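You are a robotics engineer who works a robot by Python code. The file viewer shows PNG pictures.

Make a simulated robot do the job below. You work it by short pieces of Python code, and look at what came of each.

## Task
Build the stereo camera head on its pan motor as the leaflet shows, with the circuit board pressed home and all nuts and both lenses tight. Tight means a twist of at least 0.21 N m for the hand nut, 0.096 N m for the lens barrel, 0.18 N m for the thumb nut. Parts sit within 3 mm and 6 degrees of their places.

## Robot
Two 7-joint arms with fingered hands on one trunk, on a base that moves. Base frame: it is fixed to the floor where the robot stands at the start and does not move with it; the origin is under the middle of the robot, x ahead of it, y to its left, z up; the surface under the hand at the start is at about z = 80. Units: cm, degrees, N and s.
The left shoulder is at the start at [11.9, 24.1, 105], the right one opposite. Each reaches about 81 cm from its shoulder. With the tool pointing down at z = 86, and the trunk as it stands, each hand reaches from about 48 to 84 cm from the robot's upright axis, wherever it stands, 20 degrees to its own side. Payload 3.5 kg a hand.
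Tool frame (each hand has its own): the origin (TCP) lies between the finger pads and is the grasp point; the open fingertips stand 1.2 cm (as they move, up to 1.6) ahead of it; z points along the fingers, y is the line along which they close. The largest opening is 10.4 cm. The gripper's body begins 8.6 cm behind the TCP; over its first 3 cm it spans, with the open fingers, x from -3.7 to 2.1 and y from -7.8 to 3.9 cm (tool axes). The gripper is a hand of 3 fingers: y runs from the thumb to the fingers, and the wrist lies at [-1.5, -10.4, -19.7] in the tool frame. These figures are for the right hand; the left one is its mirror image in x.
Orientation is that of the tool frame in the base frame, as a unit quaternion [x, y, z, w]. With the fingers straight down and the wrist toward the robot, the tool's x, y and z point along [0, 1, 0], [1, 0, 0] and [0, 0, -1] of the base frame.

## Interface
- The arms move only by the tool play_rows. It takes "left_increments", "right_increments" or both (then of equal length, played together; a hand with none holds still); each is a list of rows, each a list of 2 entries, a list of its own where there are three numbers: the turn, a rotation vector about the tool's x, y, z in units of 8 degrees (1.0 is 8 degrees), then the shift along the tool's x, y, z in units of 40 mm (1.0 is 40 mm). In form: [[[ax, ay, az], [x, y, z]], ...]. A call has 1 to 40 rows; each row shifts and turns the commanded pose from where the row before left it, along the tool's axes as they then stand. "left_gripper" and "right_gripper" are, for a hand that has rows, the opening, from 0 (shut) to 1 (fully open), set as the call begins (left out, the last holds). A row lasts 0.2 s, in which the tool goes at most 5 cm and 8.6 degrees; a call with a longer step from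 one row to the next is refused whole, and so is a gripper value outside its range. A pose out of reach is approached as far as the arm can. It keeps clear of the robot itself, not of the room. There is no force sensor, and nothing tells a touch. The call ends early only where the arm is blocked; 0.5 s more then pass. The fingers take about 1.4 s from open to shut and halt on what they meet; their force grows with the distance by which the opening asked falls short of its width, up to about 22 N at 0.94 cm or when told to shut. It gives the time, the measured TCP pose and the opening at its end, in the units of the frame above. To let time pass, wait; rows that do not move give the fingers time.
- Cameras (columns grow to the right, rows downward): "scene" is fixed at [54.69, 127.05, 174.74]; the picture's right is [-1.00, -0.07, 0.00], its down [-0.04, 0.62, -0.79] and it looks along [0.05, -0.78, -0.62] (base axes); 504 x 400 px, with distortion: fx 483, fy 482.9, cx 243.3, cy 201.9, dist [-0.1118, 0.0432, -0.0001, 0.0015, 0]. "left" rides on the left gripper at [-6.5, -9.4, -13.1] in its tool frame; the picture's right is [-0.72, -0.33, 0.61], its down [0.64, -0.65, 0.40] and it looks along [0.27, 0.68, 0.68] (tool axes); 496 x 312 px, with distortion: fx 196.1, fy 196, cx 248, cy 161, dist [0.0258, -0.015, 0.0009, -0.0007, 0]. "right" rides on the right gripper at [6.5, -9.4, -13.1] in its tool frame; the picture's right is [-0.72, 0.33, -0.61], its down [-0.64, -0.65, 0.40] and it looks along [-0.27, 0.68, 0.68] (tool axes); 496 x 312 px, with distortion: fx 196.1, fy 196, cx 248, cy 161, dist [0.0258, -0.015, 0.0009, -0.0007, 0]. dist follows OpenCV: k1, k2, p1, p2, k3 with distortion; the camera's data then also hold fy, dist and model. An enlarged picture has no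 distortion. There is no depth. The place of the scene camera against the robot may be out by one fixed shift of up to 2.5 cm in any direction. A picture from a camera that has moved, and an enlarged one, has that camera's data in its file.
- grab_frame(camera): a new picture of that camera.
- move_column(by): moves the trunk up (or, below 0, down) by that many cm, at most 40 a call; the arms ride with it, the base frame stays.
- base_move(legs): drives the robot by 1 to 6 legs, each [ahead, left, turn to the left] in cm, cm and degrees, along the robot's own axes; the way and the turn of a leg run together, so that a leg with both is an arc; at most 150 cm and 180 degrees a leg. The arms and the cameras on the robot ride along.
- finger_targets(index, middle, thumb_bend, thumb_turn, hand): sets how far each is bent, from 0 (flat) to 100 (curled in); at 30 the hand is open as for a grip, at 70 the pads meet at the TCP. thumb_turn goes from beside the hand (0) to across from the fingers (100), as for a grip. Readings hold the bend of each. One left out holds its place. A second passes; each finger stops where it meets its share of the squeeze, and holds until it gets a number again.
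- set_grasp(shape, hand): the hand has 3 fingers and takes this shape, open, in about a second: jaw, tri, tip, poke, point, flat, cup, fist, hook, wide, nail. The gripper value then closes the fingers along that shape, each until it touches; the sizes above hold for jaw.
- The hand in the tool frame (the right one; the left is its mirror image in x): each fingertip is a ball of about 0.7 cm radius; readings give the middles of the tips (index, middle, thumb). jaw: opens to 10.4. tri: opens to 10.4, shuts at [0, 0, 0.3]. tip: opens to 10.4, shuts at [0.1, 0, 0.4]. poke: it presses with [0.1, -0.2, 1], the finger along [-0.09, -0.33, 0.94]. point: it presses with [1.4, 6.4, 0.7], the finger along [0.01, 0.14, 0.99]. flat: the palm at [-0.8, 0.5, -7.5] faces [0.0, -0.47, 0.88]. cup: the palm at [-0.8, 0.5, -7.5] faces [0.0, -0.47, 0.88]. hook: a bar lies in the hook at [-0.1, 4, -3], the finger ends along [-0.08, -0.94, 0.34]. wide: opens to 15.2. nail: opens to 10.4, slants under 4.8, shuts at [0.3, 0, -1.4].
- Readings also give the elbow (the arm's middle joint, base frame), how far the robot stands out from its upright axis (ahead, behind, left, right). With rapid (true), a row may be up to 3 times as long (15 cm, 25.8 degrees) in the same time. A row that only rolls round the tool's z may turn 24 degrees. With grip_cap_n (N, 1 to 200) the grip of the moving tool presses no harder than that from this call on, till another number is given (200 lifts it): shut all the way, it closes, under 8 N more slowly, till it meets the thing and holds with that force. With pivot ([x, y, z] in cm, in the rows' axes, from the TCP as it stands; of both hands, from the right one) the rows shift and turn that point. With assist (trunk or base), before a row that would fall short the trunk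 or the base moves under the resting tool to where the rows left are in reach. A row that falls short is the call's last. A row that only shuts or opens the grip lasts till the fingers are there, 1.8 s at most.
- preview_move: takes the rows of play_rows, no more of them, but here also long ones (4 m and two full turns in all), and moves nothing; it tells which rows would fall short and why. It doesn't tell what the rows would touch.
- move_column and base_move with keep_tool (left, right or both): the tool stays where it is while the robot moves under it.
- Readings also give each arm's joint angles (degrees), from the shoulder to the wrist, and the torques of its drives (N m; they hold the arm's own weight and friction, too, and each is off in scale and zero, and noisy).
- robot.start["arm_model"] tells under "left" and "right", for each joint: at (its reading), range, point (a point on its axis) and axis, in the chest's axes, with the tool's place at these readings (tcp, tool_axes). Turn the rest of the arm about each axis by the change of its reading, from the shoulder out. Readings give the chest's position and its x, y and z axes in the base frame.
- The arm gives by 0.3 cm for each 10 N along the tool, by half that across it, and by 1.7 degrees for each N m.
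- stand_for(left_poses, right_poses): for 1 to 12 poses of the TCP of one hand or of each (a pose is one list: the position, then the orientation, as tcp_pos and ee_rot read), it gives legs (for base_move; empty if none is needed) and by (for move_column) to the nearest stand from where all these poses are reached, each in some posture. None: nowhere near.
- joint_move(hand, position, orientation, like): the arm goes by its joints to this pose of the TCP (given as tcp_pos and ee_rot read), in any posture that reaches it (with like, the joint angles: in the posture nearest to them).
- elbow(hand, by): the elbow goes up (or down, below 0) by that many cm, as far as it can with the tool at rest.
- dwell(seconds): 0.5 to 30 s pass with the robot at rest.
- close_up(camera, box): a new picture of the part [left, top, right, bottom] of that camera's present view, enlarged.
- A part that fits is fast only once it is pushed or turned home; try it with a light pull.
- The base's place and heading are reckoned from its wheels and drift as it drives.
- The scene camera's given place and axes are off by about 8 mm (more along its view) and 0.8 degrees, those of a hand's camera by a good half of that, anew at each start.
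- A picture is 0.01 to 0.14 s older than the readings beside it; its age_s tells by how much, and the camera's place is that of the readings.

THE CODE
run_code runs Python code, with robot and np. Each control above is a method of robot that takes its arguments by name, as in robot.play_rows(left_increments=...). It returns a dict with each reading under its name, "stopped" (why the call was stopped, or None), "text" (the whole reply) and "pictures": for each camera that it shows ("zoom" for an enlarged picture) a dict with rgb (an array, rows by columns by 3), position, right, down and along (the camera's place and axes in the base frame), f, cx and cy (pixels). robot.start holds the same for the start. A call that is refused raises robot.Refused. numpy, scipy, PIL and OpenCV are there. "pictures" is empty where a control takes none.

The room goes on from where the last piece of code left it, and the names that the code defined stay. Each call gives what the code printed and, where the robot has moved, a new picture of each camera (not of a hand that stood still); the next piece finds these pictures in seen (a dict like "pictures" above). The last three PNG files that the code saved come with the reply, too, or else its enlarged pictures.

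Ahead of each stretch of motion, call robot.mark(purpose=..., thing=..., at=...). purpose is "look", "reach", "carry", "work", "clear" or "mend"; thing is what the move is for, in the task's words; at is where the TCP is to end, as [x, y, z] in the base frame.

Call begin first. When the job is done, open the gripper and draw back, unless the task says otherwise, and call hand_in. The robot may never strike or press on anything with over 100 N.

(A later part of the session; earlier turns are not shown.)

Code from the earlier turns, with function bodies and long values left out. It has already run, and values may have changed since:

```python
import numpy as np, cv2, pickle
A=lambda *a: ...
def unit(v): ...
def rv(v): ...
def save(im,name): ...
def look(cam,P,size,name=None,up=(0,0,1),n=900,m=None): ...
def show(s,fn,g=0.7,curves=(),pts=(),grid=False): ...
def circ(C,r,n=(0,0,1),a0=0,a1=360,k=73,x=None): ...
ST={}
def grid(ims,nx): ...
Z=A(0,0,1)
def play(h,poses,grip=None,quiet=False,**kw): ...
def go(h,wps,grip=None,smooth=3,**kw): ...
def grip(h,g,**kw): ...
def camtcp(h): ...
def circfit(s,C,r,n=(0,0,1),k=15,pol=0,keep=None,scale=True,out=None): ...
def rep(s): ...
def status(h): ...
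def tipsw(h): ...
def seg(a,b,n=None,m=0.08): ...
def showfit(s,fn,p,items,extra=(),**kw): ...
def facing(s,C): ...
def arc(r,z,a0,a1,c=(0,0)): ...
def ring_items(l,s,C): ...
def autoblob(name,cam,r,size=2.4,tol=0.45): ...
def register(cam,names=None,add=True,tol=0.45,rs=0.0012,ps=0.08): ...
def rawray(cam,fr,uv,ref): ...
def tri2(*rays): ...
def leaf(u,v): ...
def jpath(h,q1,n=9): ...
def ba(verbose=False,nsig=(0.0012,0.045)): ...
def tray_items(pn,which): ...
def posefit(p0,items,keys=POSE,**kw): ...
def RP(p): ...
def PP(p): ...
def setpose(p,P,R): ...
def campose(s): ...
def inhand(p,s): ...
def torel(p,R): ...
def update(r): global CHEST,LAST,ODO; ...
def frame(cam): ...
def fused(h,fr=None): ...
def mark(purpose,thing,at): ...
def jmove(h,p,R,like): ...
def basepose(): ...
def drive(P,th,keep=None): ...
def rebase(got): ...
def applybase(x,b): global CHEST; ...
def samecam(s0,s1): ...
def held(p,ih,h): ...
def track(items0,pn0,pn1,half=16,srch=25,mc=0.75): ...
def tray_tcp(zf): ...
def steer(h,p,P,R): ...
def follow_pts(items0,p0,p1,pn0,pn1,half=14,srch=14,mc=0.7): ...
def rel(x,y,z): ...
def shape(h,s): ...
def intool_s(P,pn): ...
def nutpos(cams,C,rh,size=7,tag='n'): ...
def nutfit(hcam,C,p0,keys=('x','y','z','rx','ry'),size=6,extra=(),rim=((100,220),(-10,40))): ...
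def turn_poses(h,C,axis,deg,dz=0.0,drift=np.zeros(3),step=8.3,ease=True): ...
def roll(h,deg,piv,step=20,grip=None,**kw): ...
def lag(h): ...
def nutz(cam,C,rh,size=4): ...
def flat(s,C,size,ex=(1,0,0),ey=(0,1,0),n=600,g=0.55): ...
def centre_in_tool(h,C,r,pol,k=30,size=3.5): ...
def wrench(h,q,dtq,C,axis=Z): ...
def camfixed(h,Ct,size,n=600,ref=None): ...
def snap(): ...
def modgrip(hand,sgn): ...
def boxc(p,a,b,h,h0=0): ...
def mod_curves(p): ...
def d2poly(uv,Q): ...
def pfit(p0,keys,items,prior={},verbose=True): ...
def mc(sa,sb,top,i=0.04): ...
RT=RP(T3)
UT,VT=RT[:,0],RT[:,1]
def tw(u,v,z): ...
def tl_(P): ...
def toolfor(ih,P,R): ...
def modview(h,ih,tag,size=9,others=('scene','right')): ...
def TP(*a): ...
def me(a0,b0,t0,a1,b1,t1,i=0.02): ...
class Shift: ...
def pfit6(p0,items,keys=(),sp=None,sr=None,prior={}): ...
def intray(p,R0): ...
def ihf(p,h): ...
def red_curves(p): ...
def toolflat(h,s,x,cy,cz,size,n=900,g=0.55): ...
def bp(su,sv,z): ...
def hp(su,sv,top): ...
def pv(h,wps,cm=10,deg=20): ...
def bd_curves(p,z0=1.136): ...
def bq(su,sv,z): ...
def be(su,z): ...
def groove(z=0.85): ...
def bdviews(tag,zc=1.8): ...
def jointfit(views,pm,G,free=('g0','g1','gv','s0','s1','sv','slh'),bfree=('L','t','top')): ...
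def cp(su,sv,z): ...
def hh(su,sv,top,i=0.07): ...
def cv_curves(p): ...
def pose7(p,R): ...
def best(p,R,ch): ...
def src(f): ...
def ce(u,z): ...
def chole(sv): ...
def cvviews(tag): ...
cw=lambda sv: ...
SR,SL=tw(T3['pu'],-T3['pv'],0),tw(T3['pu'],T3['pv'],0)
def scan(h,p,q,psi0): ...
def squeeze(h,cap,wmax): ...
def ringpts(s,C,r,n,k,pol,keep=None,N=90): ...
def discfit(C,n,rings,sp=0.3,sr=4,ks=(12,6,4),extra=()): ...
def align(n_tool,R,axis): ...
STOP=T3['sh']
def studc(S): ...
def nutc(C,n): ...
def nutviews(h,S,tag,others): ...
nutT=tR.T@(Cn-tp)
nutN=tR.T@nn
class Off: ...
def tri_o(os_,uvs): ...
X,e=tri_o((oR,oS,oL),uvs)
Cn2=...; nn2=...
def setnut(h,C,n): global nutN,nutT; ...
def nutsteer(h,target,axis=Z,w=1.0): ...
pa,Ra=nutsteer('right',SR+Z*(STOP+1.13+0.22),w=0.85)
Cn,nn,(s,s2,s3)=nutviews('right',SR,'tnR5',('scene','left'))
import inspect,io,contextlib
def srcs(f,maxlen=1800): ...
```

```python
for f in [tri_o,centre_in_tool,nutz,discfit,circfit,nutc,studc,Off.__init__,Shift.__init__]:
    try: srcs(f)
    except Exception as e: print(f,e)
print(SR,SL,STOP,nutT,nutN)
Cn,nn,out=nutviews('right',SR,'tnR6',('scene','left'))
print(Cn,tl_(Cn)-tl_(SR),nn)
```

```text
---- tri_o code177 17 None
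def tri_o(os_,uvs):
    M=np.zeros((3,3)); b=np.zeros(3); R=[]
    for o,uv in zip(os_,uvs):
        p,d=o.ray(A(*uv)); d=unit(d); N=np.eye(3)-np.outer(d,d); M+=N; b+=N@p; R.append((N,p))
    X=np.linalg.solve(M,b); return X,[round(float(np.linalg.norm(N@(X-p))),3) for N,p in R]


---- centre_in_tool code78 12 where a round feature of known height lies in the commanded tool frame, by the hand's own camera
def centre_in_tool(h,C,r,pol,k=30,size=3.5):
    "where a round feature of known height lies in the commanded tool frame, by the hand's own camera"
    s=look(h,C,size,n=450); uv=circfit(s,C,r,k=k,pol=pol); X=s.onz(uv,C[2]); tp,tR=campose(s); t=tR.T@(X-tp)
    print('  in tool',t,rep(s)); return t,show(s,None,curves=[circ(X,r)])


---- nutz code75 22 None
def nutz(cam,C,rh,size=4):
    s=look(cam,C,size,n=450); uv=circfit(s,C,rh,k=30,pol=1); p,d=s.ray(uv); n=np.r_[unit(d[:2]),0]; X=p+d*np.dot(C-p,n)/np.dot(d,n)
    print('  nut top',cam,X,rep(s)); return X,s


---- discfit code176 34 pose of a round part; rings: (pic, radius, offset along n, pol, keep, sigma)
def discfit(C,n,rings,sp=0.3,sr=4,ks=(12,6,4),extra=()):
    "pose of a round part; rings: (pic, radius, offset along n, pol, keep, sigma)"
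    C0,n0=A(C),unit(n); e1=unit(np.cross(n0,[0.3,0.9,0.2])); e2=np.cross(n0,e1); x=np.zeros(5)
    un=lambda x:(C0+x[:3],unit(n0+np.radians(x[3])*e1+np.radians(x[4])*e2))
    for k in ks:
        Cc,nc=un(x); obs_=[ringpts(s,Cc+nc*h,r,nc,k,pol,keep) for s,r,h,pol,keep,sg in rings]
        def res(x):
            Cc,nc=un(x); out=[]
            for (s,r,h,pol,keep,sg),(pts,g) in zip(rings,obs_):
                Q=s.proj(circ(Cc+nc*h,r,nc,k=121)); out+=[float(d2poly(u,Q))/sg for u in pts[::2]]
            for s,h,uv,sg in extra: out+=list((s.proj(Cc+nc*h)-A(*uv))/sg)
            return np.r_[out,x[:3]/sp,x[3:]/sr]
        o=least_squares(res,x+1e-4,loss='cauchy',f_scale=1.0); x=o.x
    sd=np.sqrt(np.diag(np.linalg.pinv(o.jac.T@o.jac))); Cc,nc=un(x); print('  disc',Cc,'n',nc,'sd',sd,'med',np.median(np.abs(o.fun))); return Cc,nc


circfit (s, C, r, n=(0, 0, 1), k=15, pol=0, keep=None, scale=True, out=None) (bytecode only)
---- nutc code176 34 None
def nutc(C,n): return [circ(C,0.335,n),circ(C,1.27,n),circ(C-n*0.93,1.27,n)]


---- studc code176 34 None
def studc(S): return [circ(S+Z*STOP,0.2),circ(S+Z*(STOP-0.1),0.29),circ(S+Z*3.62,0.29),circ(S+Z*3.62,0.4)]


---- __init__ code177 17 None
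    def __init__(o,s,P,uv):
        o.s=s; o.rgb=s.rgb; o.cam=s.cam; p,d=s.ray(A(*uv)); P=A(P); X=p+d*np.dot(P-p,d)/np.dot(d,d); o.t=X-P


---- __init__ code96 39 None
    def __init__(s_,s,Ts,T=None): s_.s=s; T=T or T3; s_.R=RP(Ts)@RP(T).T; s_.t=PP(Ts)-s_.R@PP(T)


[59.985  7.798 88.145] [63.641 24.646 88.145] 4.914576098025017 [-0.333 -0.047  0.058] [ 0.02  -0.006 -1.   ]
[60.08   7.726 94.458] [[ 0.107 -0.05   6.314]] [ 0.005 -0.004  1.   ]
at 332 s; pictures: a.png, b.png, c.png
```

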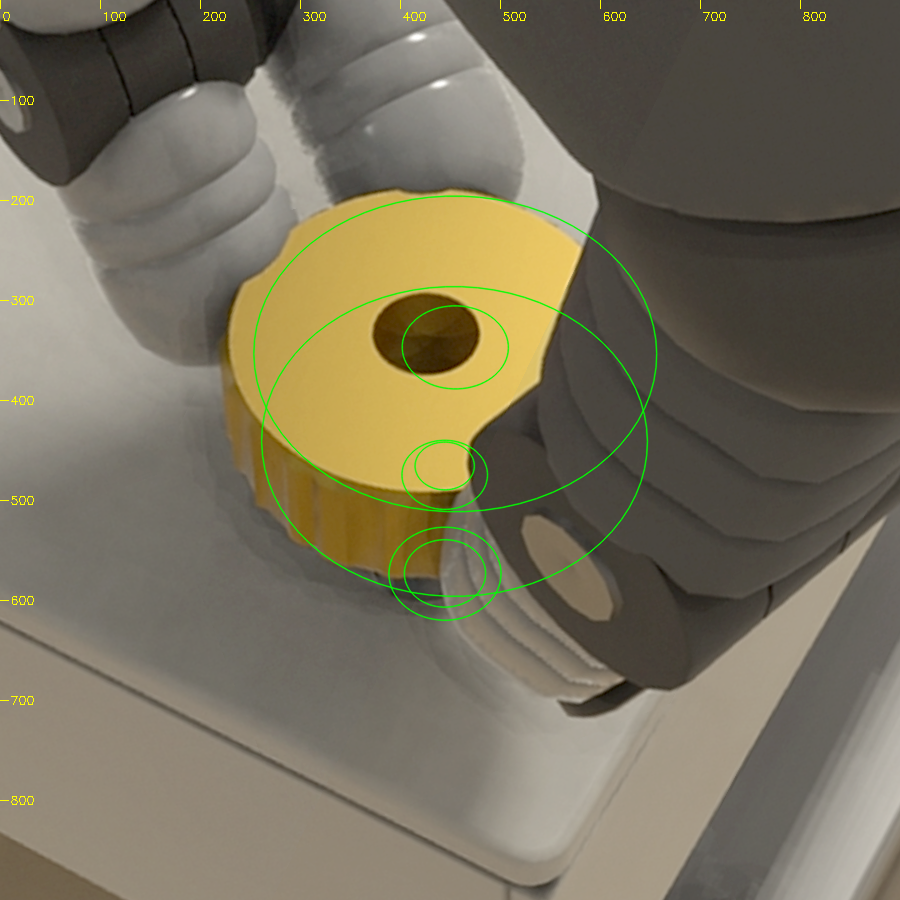

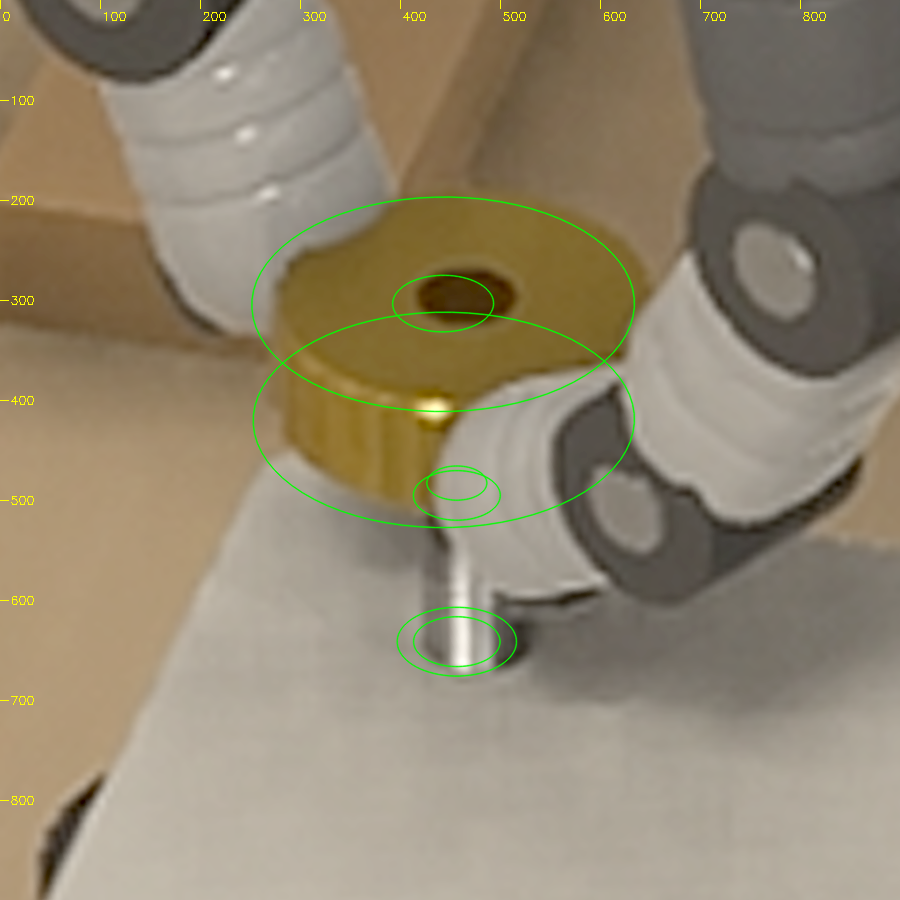

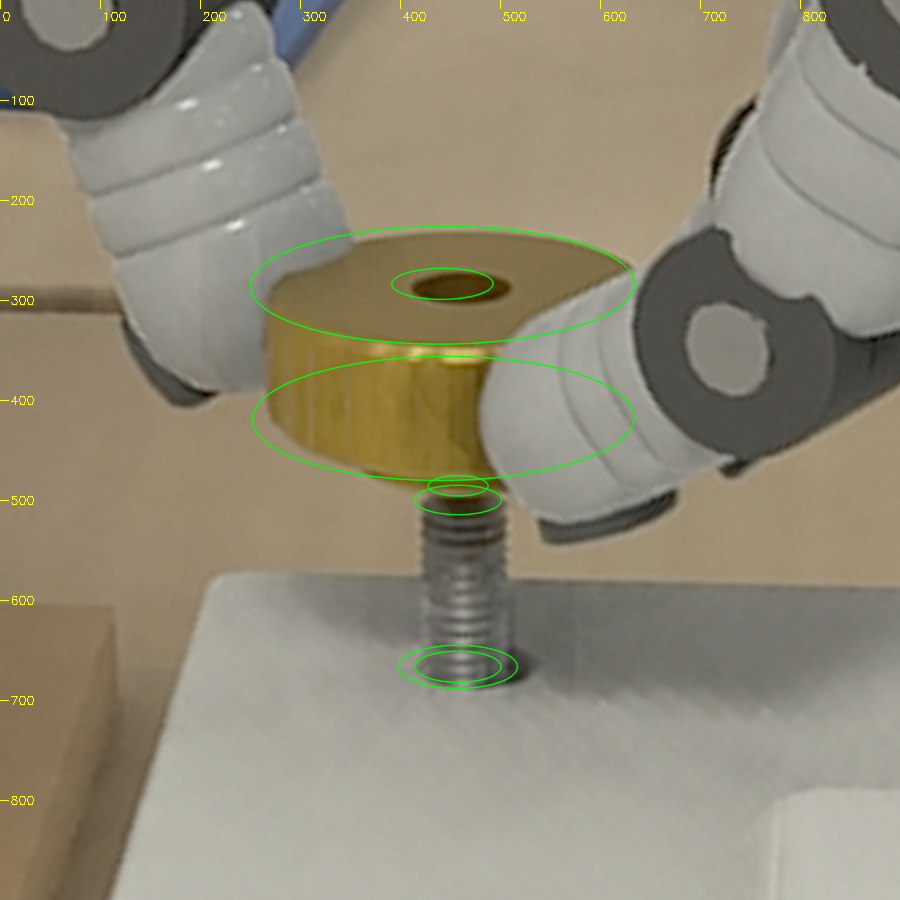

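```python
s,s2,s3=out
B=SR+Z*3.62
o2=Off(s2,B,(462,642)); o3=Off(s3,B,(464,666))
q=s.proj(B); print(q)
for dx in (0,-14):
    o1=Off(s,B,q+A(dx,0))
    X,e=tri_o([o1,o2,o3],[(426,334),(465,296),(461,287)]); print(dx,tl_(X)-tl_(SR),e)
X,e=tri_o([o2,o3],[(465,296),(461,287)]); print(tl_(X)-tl_(SR),e)
for o in (o1,o2,o3):
    print(o.cam, (o.ray(A(450,450))[1])@RT)
print(ST['right']['R'], RT)
```

```text
[444.473 572.628]
0 [[-0.017 -0.079  6.337]] [0.068, 0.039, 0.07]
-14 [[ 0.009 -0.044  6.344]] [0.017, 0.048, 0.053]
[[ 0.051 -0.306  6.211]] [0.011, 0.011]
right [-0.294  0.519 -0.803]
scene [ 0.208 -0.795 -0.569]
left [ 0.061 -0.941 -0.333]
[[-0.643 -0.766 -0.009]
 [-0.766  0.643 -0.012]
 [ 0.015 -0.001 -1.   ]] [[ 0.977  0.212  0.   ]
 [-0.212  0.977  0.   ]
 [ 0.     0.     1.   ]]
at 332 s; pictures: none, as the robot has not moved
```

```python
h='right'
Cnut=SR+A(0,0,6.34)+UT*0.01-VT*0.05
setnut(h,Cnut,Z); print(nutT)
p0,R0=ST[h]['p'].copy(),ST[h]['R'].copy()
mark('carry','thumb nut',p0-Z*0.9)
poses=[(p0+VT*0.04*min(1,(i+1)/2)-Z*0.15*(i+1),R0) for i in range(6)]
play(h,poses); status(h); print(lag(h))
Cn,nn,out=nutviews('right',SR,'tnR7',('scene','left')); print(tl_(Cn)-tl_(SR))
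```

```text
[-0.287  0.04   0.033]
right t=333.6 stop=None cmd=[60.117  7.516 93.64 ] real-cmd=[-0.289  0.041 -0.059] rot=[-0.143  0.175  0.289] gap=1.91 bend=[63.0, 64.0, 62.0, 100.0]
   tips=[[0.61, 1.65, 0.39], [-1.11, 1.52, 0.31], [0.11, -1.83, 0.28]] q=[115.5  25.5 -89.9  82.5 135.3 -98.  -89.9] tq=[15.32  1.08  7.25 -0.26  0.48 -0.1   0.04]
right t=333.6 stop=None cmd=[60.117  7.516 93.64 ] real-cmd=[-0.289  0.041 -0.059] rot=[-0.143  0.175  0.289] gap=1.91 bend=[63.0, 64.0, 62.0, 100.0]
   tips=[[0.61, 1.65, 0.39], [-1.11, 1.52, 0.31], [0.11, -1.83, 0.28]] q=[115.5  25.5 -89.9  82.5 135.3 -98.  -89.9] tq=[15.32  1.08  7.25 -0.26  0.48 -0.1   0.04]
[-0.038  0.222 -0.29 ]
[[-0.005  0.003  5.399]]
at 334 s; pictures: scene, right, a.png, b.png, c.png
```

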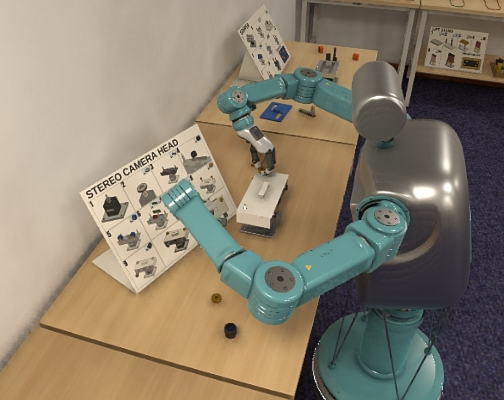

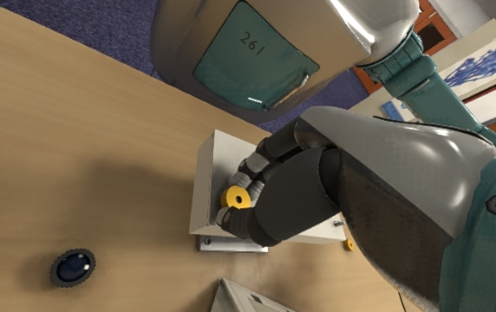

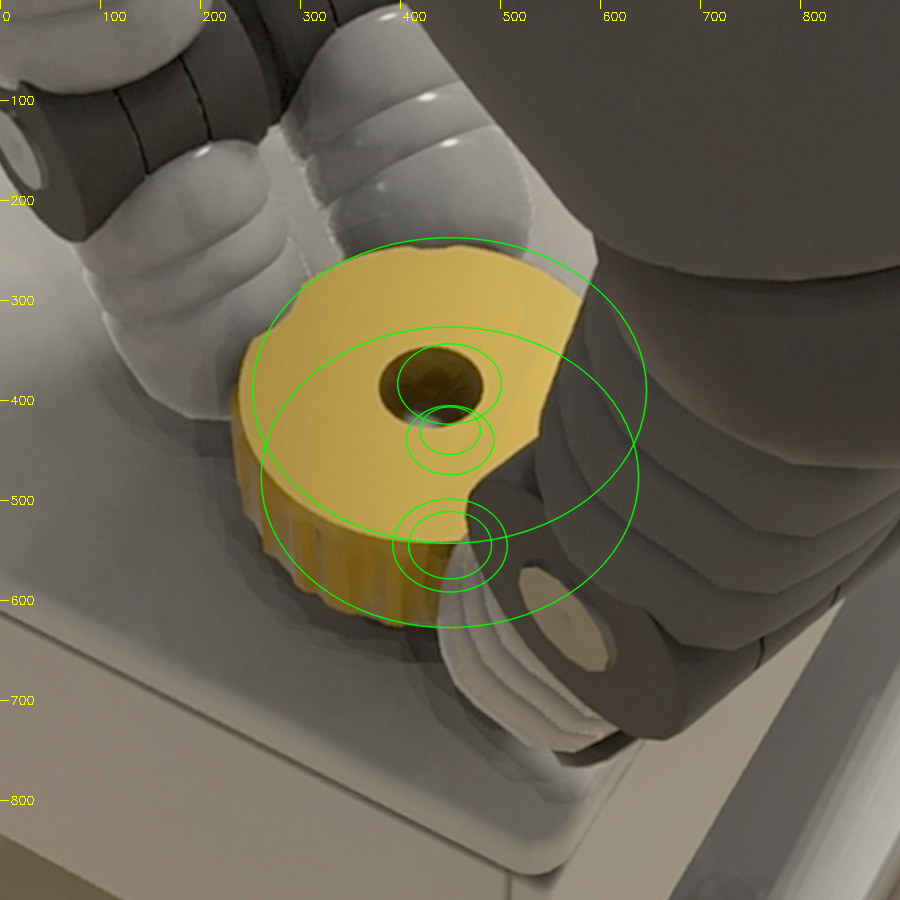

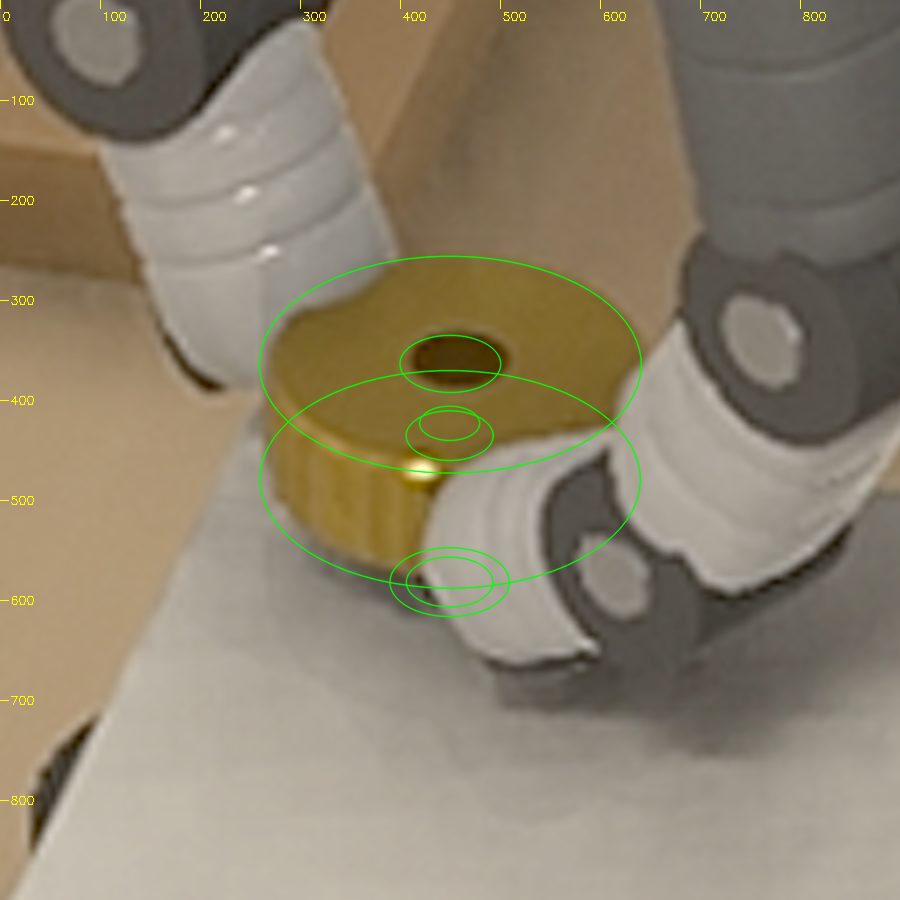

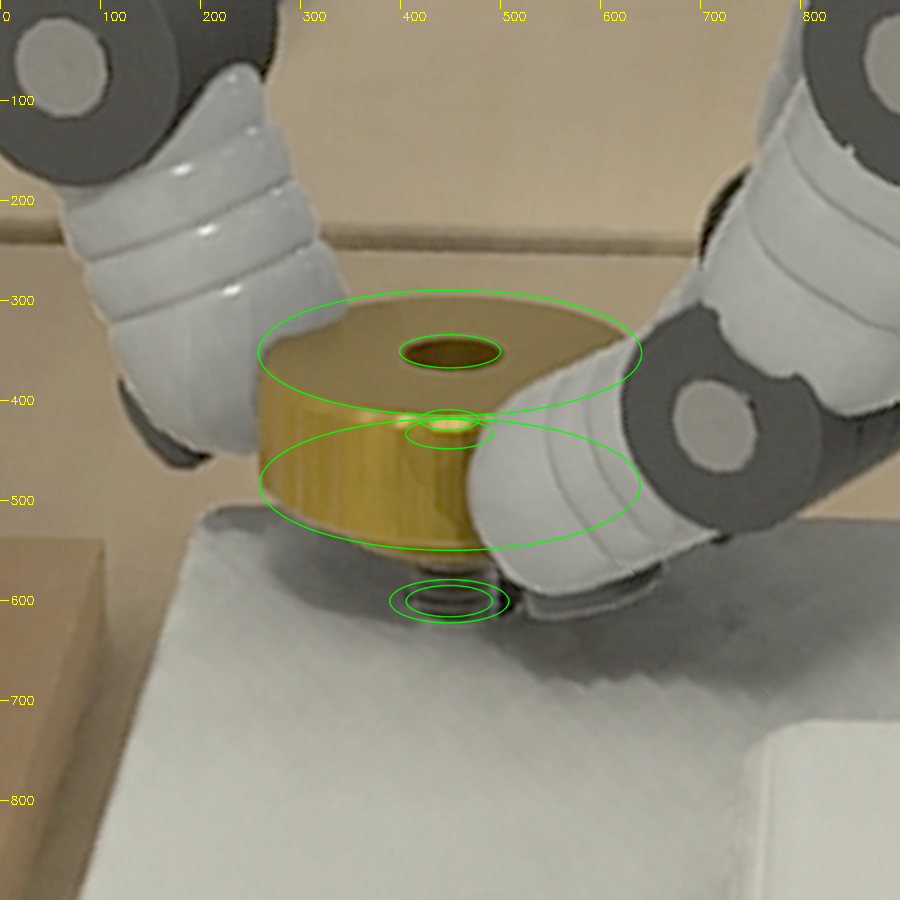

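```python
p0,R0=ST[h]['p'].copy(),ST[h]['R'].copy()
mark('carry','thumb nut',p0-Z*0.3)
play(h,[(p0-Z*0.1*(i+1),R0) for i in range(3)]); print(lag(h))
Cn,nn,out=nutviews('right',SR,'tnR8',('left',)); print(tl_(Cn)-tl_(SR))
```

```text
right t=334.7 stop=None cmd=[60.117  7.516 93.34 ] real-cmd=[-0.325  0.15   0.064] rot=[-0.066  0.206  0.279] gap=1.93 bend=[64.0, 64.0, 62.0, 100.0]
   tips=[[0.57, 1.52, 0.37], [-1.05, 1.5, 0.44], [-0.07, -1.8, 0.33]] q=[115.3  25.6 -89.8  82.6 135.2 -97.9 -90. ] tq=[14.64  0.58  6.25 -0.21  0.27 -0.14  0.05]
[-0.111  0.182 -0.28 ]
[[-0.064  0.102  5.222]]
at 335 s; pictures: scene, a.png, b.png
```

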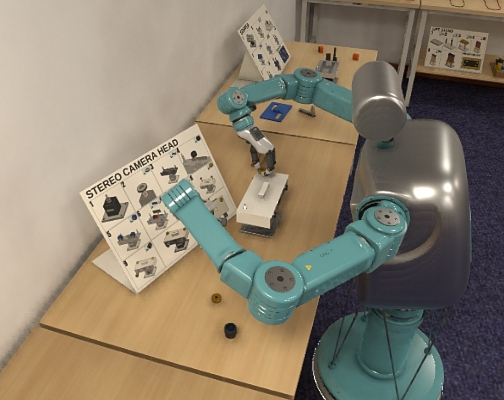

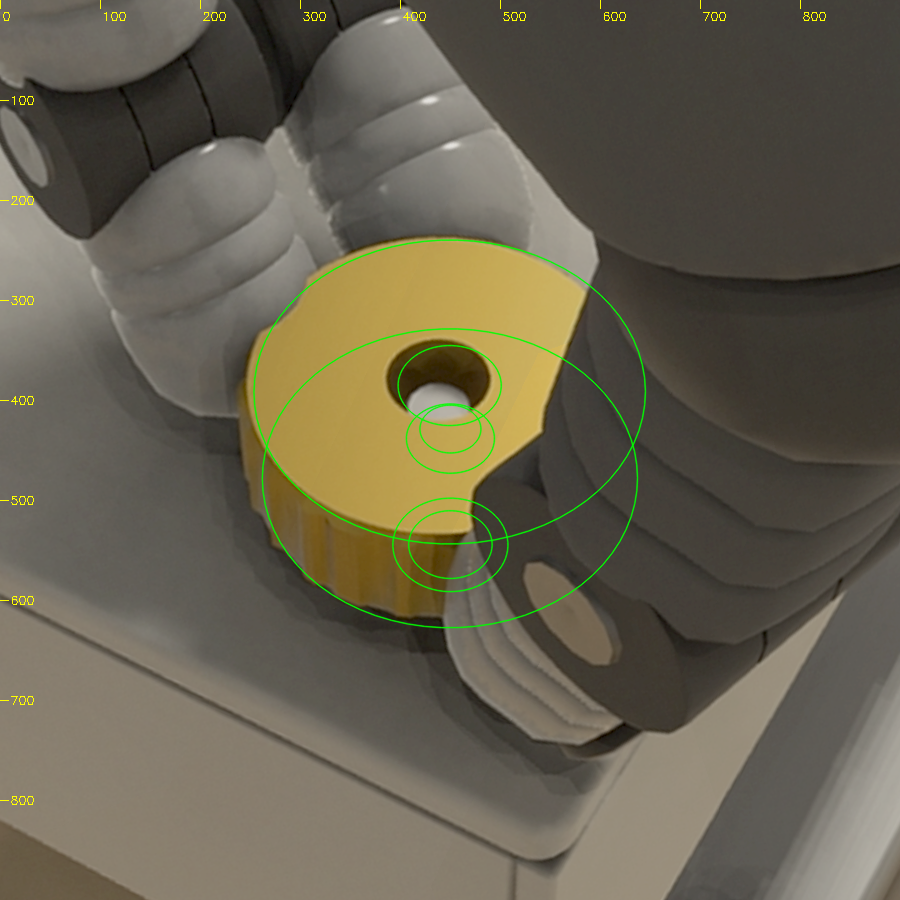

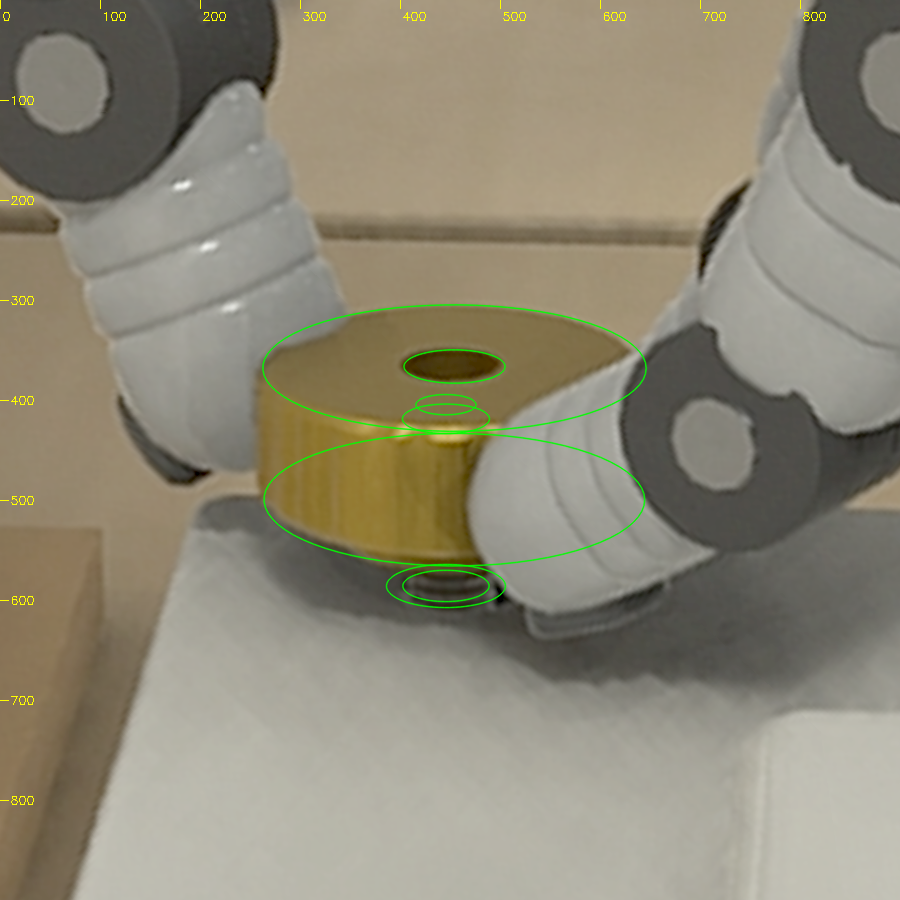

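```python
def off(h,S,PV):
    pf,Rf=fused(h); return (tl_(pf+Rf@A(PV))-tl_(S)).ravel()
def psi(h): 
    R=ST[h]['R']; return np.degrees(np.arctan2(R[1,1],R[0,1]))
print(psi(h))
PVn=A(-0.24,0.0,0); print(off(h,SR,PVn))
mark('work','thumb nut',ST[h]['p'])
roll(h,115,PVn,step=15); status(h); print(off(h,SR,PVn),lag(h))
s3=look('left',SR+Z*4.8,5,'tnR9l'); show(s3,'a.png',curves=studc(SR)+nutc(SR+Z*5.2,Z),g=0.6,grid=True)
s=look('right',SR+Z*4.8,5,'tnR9r'); show(s,'b.png',curves=studc(SR)+nutc(SR+Z*5.2,Z),g=0.6,grid=True)
```

```text
139.9933669320065
[-0.05   0.043  5.255]
right t=337.0 stop=None cmd=[60.17   7.917 93.335] real-cmd=[-0.136  0.089  0.101] rot=[-0.3   -0.262  0.133] gap=1.87 bend=[65.0, 64.0, 62.0, 100.0]
   tips=[[0.54, 1.41, 0.35], [-0.99, 1.51, 0.3], [-0.07, -1.8, 0.33]] q=[ 147.1   41.5 -116.6  129.7   83.9  -49.6   55.6] tq=[11.29 -0.99  6.45 -2.18 -0.3   0.43  0.14]
[0.149 0.023 5.295] [-0.111 -0.384 -0.128]
at 337 s; pictures: scene, right, a.png, b.png
```

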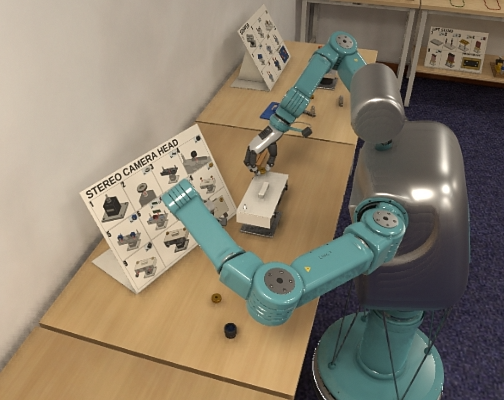

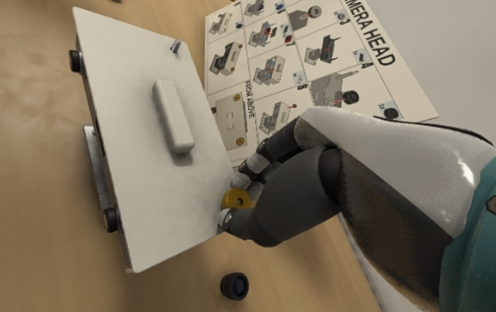

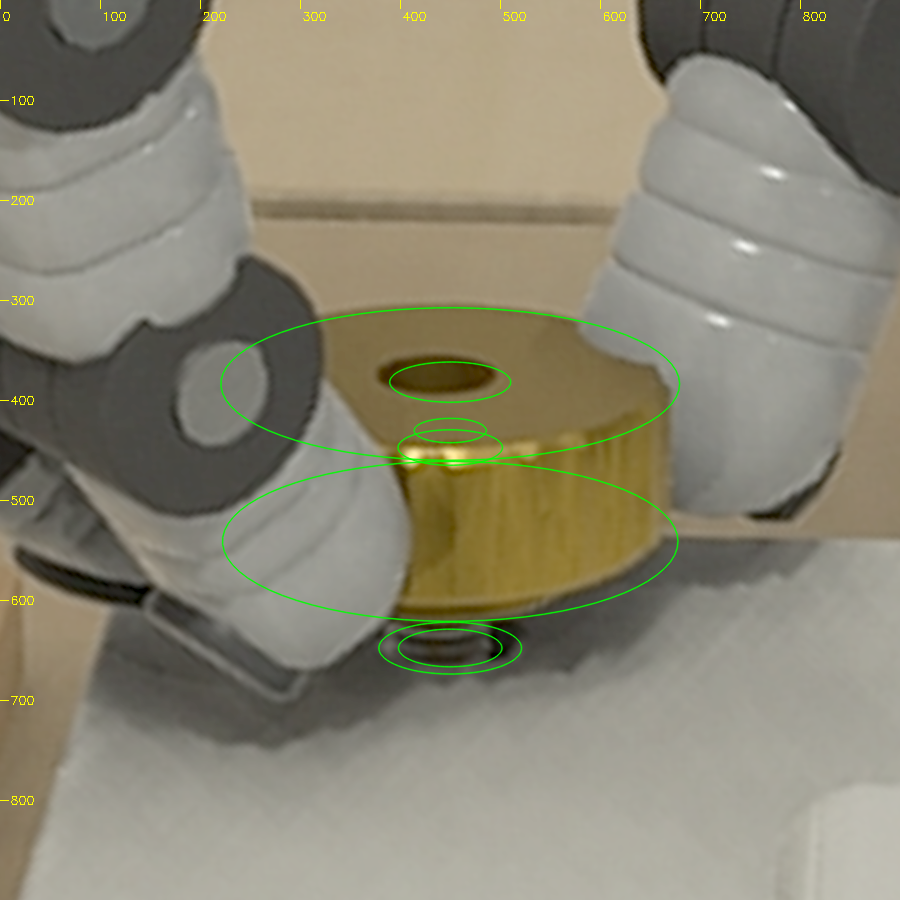

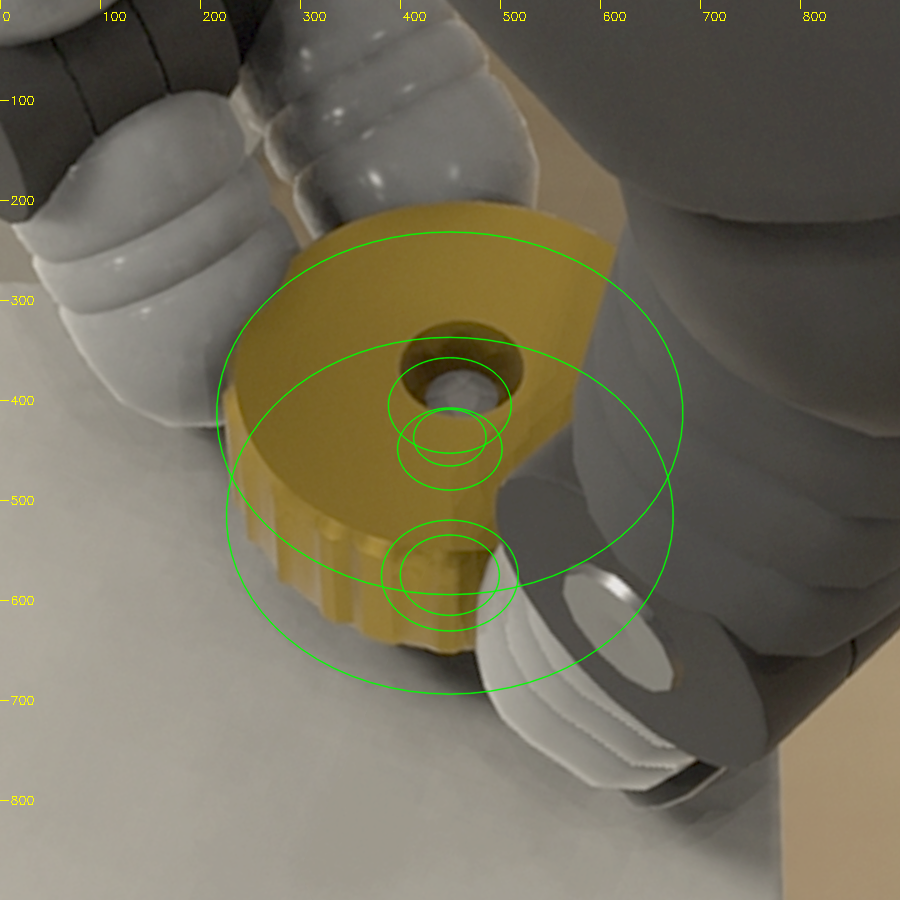

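```python
roll(h,110,PVn,step=15); status(h); print(off(h,SR,PVn),lag(h))
grip(h,0.36); print(off(h,SR,PVn),lag(h))
t,im0=centre_in_tool(h,SR+Z*5.15,0.335,1)
s3=look('left',SR+Z*4.8,5,'tnR10l'); show(s3,'a.png',curves=studc(SR)+nutc(SR+Z*5.15,Z),g=0.6,grid=True)
save(im0,'b.png')
```

```text
right t=339.1 stop=None cmd=[60.511  7.72  93.334] real-cmd=[-0.242  0.003  0.012] rot=[-0.233 -0.141  0.145] gap=1.83 bend=[64.0, 64.0, 63.0, 100.0]
   tips=[[0.5, 1.57, 0.4], [-1.1, 1.58, 0.45], [0.1, -1.71, 0.32]] q=[ 145.4    5.4 -116.8  103.4  111.   -98.7  155. ] tq=[12.28  2.57  4.32 -2.45 -0.69 -0.16  0.24]
[ 0.064 -0.084  5.203] [-0.246  0.122 -0.142]
right t=340.3 stop=None cmd=[60.511  7.72  93.334] real-cmd=[-0.211  0.007 -0.061] rot=[-0.071  0.098  0.071] gap=3.68 bend=[56.0, 56.0, 57.0, 100.0]
   tips=[[0.57, 2.53, 0.4], [-1.16, 2.63, 0.47], [-0.02, -2.55, 0.27]] q=[ 145.3    5.3 -116.8  103.2  111.2  -98.7  154.9] tq=[12.82  3.1   5.08 -1.73 -0.13 -0.48  0.05]
[ 0.092 -0.073  5.131] [-0.063 -0.103 -0.071]
  in tool [-0.45   0.199 -0.014] r=0.334 mad=0.12 inl=0.85 shift=[ -6.5 -31.4]
at 340 s; pictures: scene, right, a.png, b.png
```

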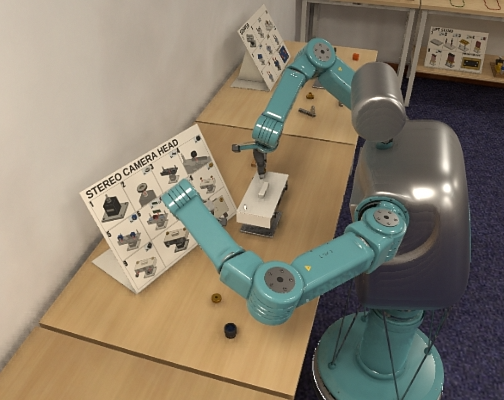

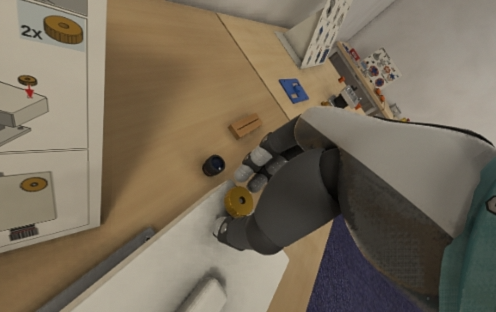

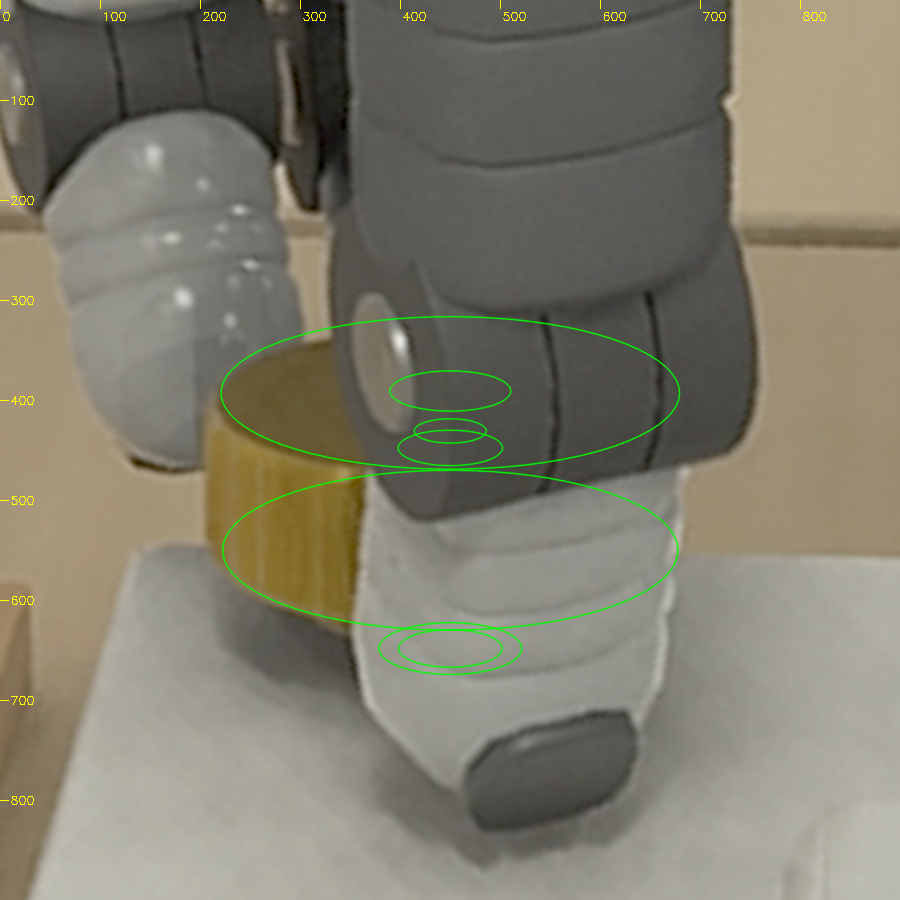

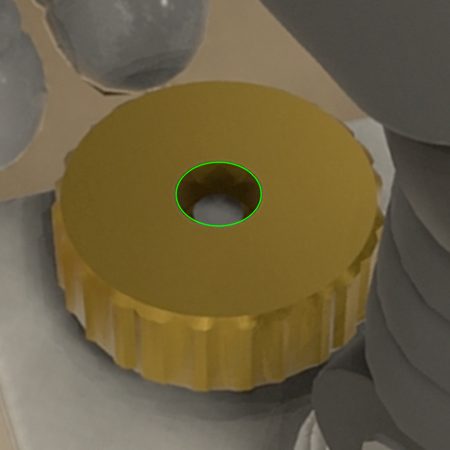

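```python
def nuth(cam,S,z0,size=4,k=25):
    "height of the thumb nut's top, from its hole seen from the side"
    s=look(cam,S+Z*z0,size,n=450); uv=circfit(s,S+Z*z0,0.335,k=k,pol=1); p,d=s.ray(uv); n=np.r_[unit(d[:2]),0]; X=p+d*np.dot(S-p,n)/np.dot(d,n)
    print('  top',cam,(tl_(X)-tl_(S)).ravel(),rep(s)); return X[2]-S[2],show(s,None,curves=[circ(X,0.335)],g=0.6)
roll(h,-225,PVn,step=22); status(h); print(off(h,SR,PVn),lag(h))
z1,i1=nuth('left',SR,5.15); z2,i2=nuth('scene',SR,5.15); t,i3=centre_in_tool(h,SR+Z*5.15,0.335,1)
s=look('left',SL+Z*4.3,4,n=450); i4=show(s,None,curves=studc(SL),g=0.6)
save(grid([i1,i2,i3,i4],2),'a.png')
```

```text
right t=343.2 stop=None cmd=[60.117  7.516 93.34 ] real-cmd=[-0.242  0.094  0.029] rot=[0.187 0.101 0.155] gap=3.77 bend=[56.0, 56.0, 56.0, 100.0]
   tips=[[0.57, 2.53, 0.4], [-1.16, 2.63, 0.47], [-0.01, -2.72, 0.3]] q=[113.9  25.7 -87.2  82.8 133.8 -98.8 -88.7] tq=[16.17  0.11  6.93 -0.08  0.46 -0.03  0.1 ]
[0.044 0.006 5.222] [-0.195 -0.079 -0.158]
  top left [-0.006 -0.     5.184] r=0.325 mad=0.09 inl=1.00 shift=[ 0.4 -3.5]
  top scene [0.005 0.001 5.191] r=0.324 mad=0.15 inl=1.00 shift=[-0.6 -3.8]
  in tool [-0.202  0.064  0.072] r=0.337 mad=0.08 inl=0.83 shift=[-3.6 -1.8]
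at 343 s; pictures: scene, right, a.png
```

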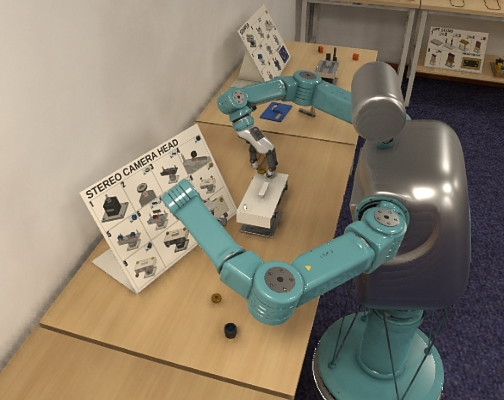

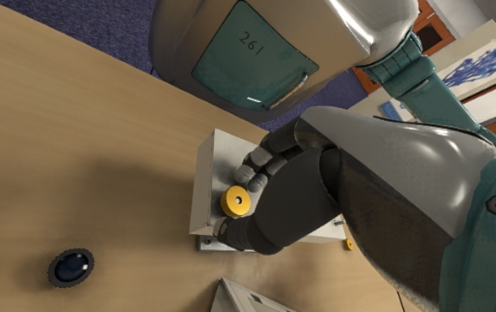

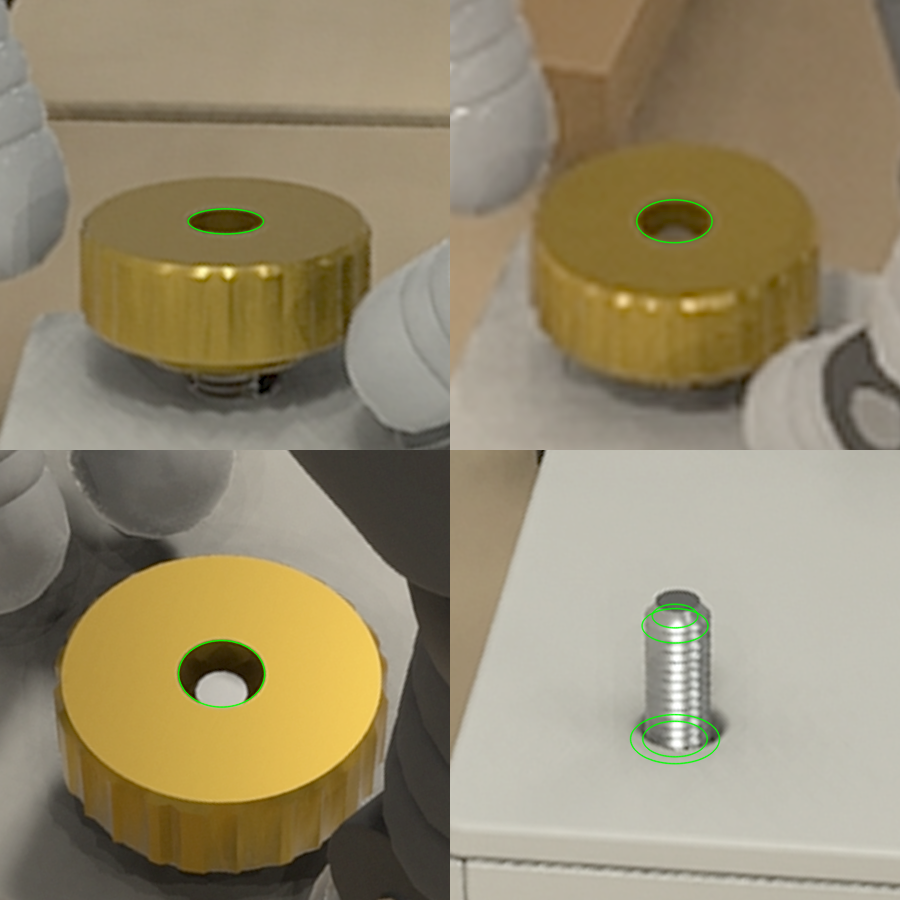

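```python
def regrip(h,d,cap,wmax=2.1):
    p,R=ST[h]['p'],ST[h]['R']
    play(h,[(p+A(d)*min(1,(i+1)/2),R) for i in range(3)],grip=0.0,grip_cap_n=cap,quiet=True)
    for i in range(3):
        if ST[h]['gap']<=wmax: break
        update(robot.dwell(seconds=0.5))
    return ST[h]['gap']
ZS=[5.185]; ims=[]
for k in range(2):
    g=regrip(h,-UT*(0.05 if k==0 else 0)-Z*0.06,10); t0=LAST['time']
    roll(h,225,PVn,step=18); print(k,t0,LAST['time'],'gap',g,ST[h]['gap'],'lag',lag(h),'off',off(h,SR,PVn),'tq',ST[h]['tq'],ST[h]['tips'].tolist())
    grip(h,0.34,quiet=True); roll(h,-225,PVn,step=22)
    z1,i1=nuth('left',SR,ZS[-1]-0.06); ZS.append(z1); ims.append(i1)
    if ZS[-2]-ZS[-1]<0.03: break
print(ZS); status(h); save(grid(ims,2),'a.png')
```

```text
0 345.0 348.2 gap 1.82 1.88 lag [-0.307  0.133 -0.091] off [-0.13  -0.095  5.071] tq [12.34  1.74  5.83 -2.21 -0.22  0.07  0.15] [[0.62, 1.46, 0.32], [-1.29, 1.51, 0.35], [0.01, -1.78, 0.33]]
  top left [0.006 0.    5.057] r=0.327 mad=0.13 inl=0.92 shift=[-0.7  6.5]
1 354.2 357.4 gap 2.03 1.88 lag [-0.14   0.275 -0.372] off [ 0.017 -0.162  5.056] tq [13.42  2.34  5.51 -2.63 -0.56 -0.39  0.25] [[0.64, 1.44, 0.44], [-1.04, 1.58, 0.4], [0.01, -1.72, 0.3]]
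  top left [0.028 0.002 5.02 ] r=0.328 mad=0.20 inl=0.80 shift=[-3.6 -2.7]
[5.185, np.float64(5.056512225548644), np.float64(5.020022199709288)]
right t=361.8 stop=None cmd=[60.068  7.526 93.22 ] real-cmd=[-0.243  0.064  0.049] rot=[ 0.042  0.068 -0.138] gap=3.4 bend=[56.0, 56.0, 58.0, 100.0]
   tips=[[0.63, 2.51, 0.46], [-1.08, 2.37, 0.42], [0.02, -2.44, 0.21]] q=[114.4  26.  -87.2  83.4 134.  -98.6 -88.1] tq=[16.09  0.1   7.04 -0.12  0.45  0.01  0.12]
at 362 s; pictures: scene, right, a.png
```

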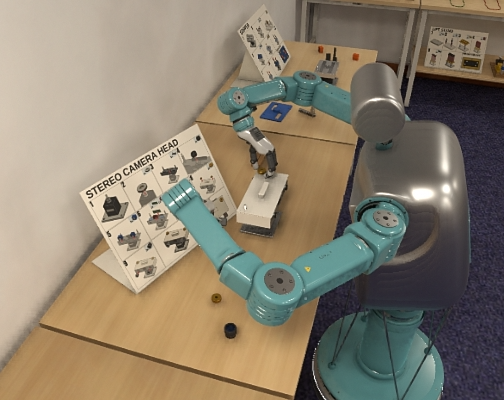

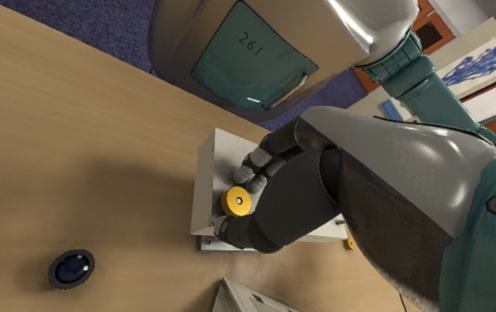

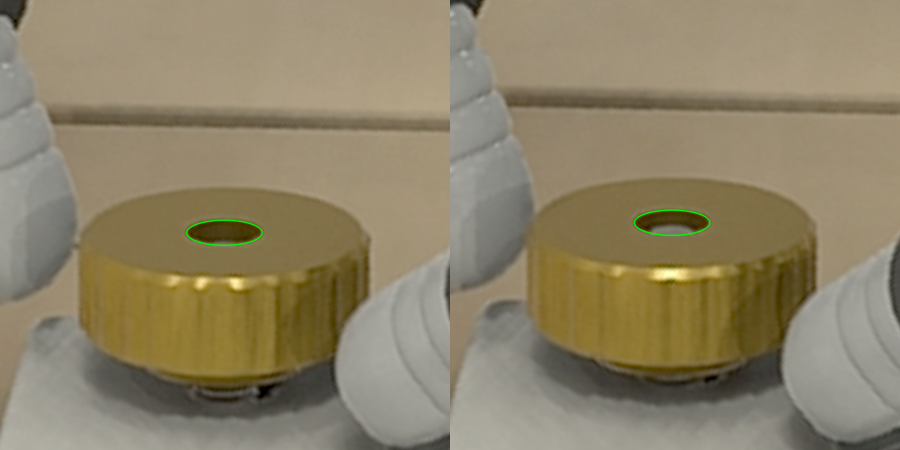

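```python
z2,i2=nuth('scene',SR,5.0); ZS=[z2]; ims=[i2]
for k in range(3):
    g=regrip(h,(VT*0.05 if k==0 else 0)-Z*0.06,10); t0=LAST['time']
    roll(h,225,PVn,step=18); print(k,t0,LAST['time'],'gap',g,ST[h]['gap'],'lag',lag(h),'off',off(h,SR,PVn),'tq',ST[h]['tq'],ST[h]['tips'].tolist())
    grip(h,0.35,quiet=True); roll(h,-225,PVn,step=22)
    z1,i1=nuth('scene',SR,ZS[-1]-0.06); ZS.append(z1); ims.append(i1)
    if ZS[-2]-ZS[-1]<0.03 or ZS[-1]<4.88: break
print(ZS); status(h); z1,i1=nuth('left',SR,ZS[-1]); save(grid(ims+[i1],3),'a.png')
```

```text
top scene [0.009 0.002 5.07 ] r=0.323 mad=0.28 inl=0.74 shift=[-1.  -6.4]
0 363.6 366.8 gap 1.87 1.86 lag [-0.28   0.169 -0.086] off [ 0.027 -0.081  4.943] tq [12.57  1.85  6.11 -2.2  -0.21 -0.28  0.09] [[0.71, 1.37, 0.35], [-1.07, 1.58, 0.43], [0.06, -1.74, 0.38]]
  top scene [0.046 0.012 4.994] r=0.325 mad=0.18 inl=0.81 shift=[-5.4  1.4]
1 372.9 376.0 gap 1.83 1.78 lag [ 0.032  0.271 -0.173] off [ 0.027 -0.046  4.978] tq [12.69  1.95  5.75 -1.96 -0.27 -0.15  0.18] [[0.59, 1.45, 0.39], [-1.15, 1.57, 0.51], [0.01, -1.67, 0.25]]
  top scene [0.037 0.01  4.927] r=0.319 mad=0.35 inl=0.72 shift=[-4.3  0.7]
2 381.9 385.1 gap 1.83 1.68 lag [0.252 0.219 0.057] off [ 0.055 -0.009  4.969] tq [11.53  1.79  4.93 -1.61 -0.12 -0.03  0.16] [[0.61, 1.59, 0.43], [-1.17, 1.4, 0.42], [-0.13, -1.74, 0.32]]
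  top scene [0.084 0.022 4.906] r=0.215 mad=1.24 inl=0.49 shift=[-9.7 -3.6]
[np.float64(5.0695211798905575), np.float64(4.994280473765031), np.float64(4.927249319618667), np.float64(4.906297021426113)]
right t=389.5 stop=None cmd=[60.079  7.575 93.04 ] real-cmd=[-0.217  0.222  0.077] rot=[ 0.04   0.157 -0.012] gap=3.62 bend=[56.0, 56.0, 56.0, 100.0]
   tips=[[0.58, 2.52, 0.37], [-1.11, 2.51, 0.26], [0.0, -2.52, 0.38]] q=[114.1  25.6 -88.4  82.8 134.1 -98.  -89.1] tq=[15.48  0.5   6.25 -0.34  0.31 -0.22  0.11]
  top left [-0.095 -0.006  4.872] r=0.213 mad=1.56 inl=0.43 shift=[10.9  3.8]
at 389 s; pictures: scene, a.png
```

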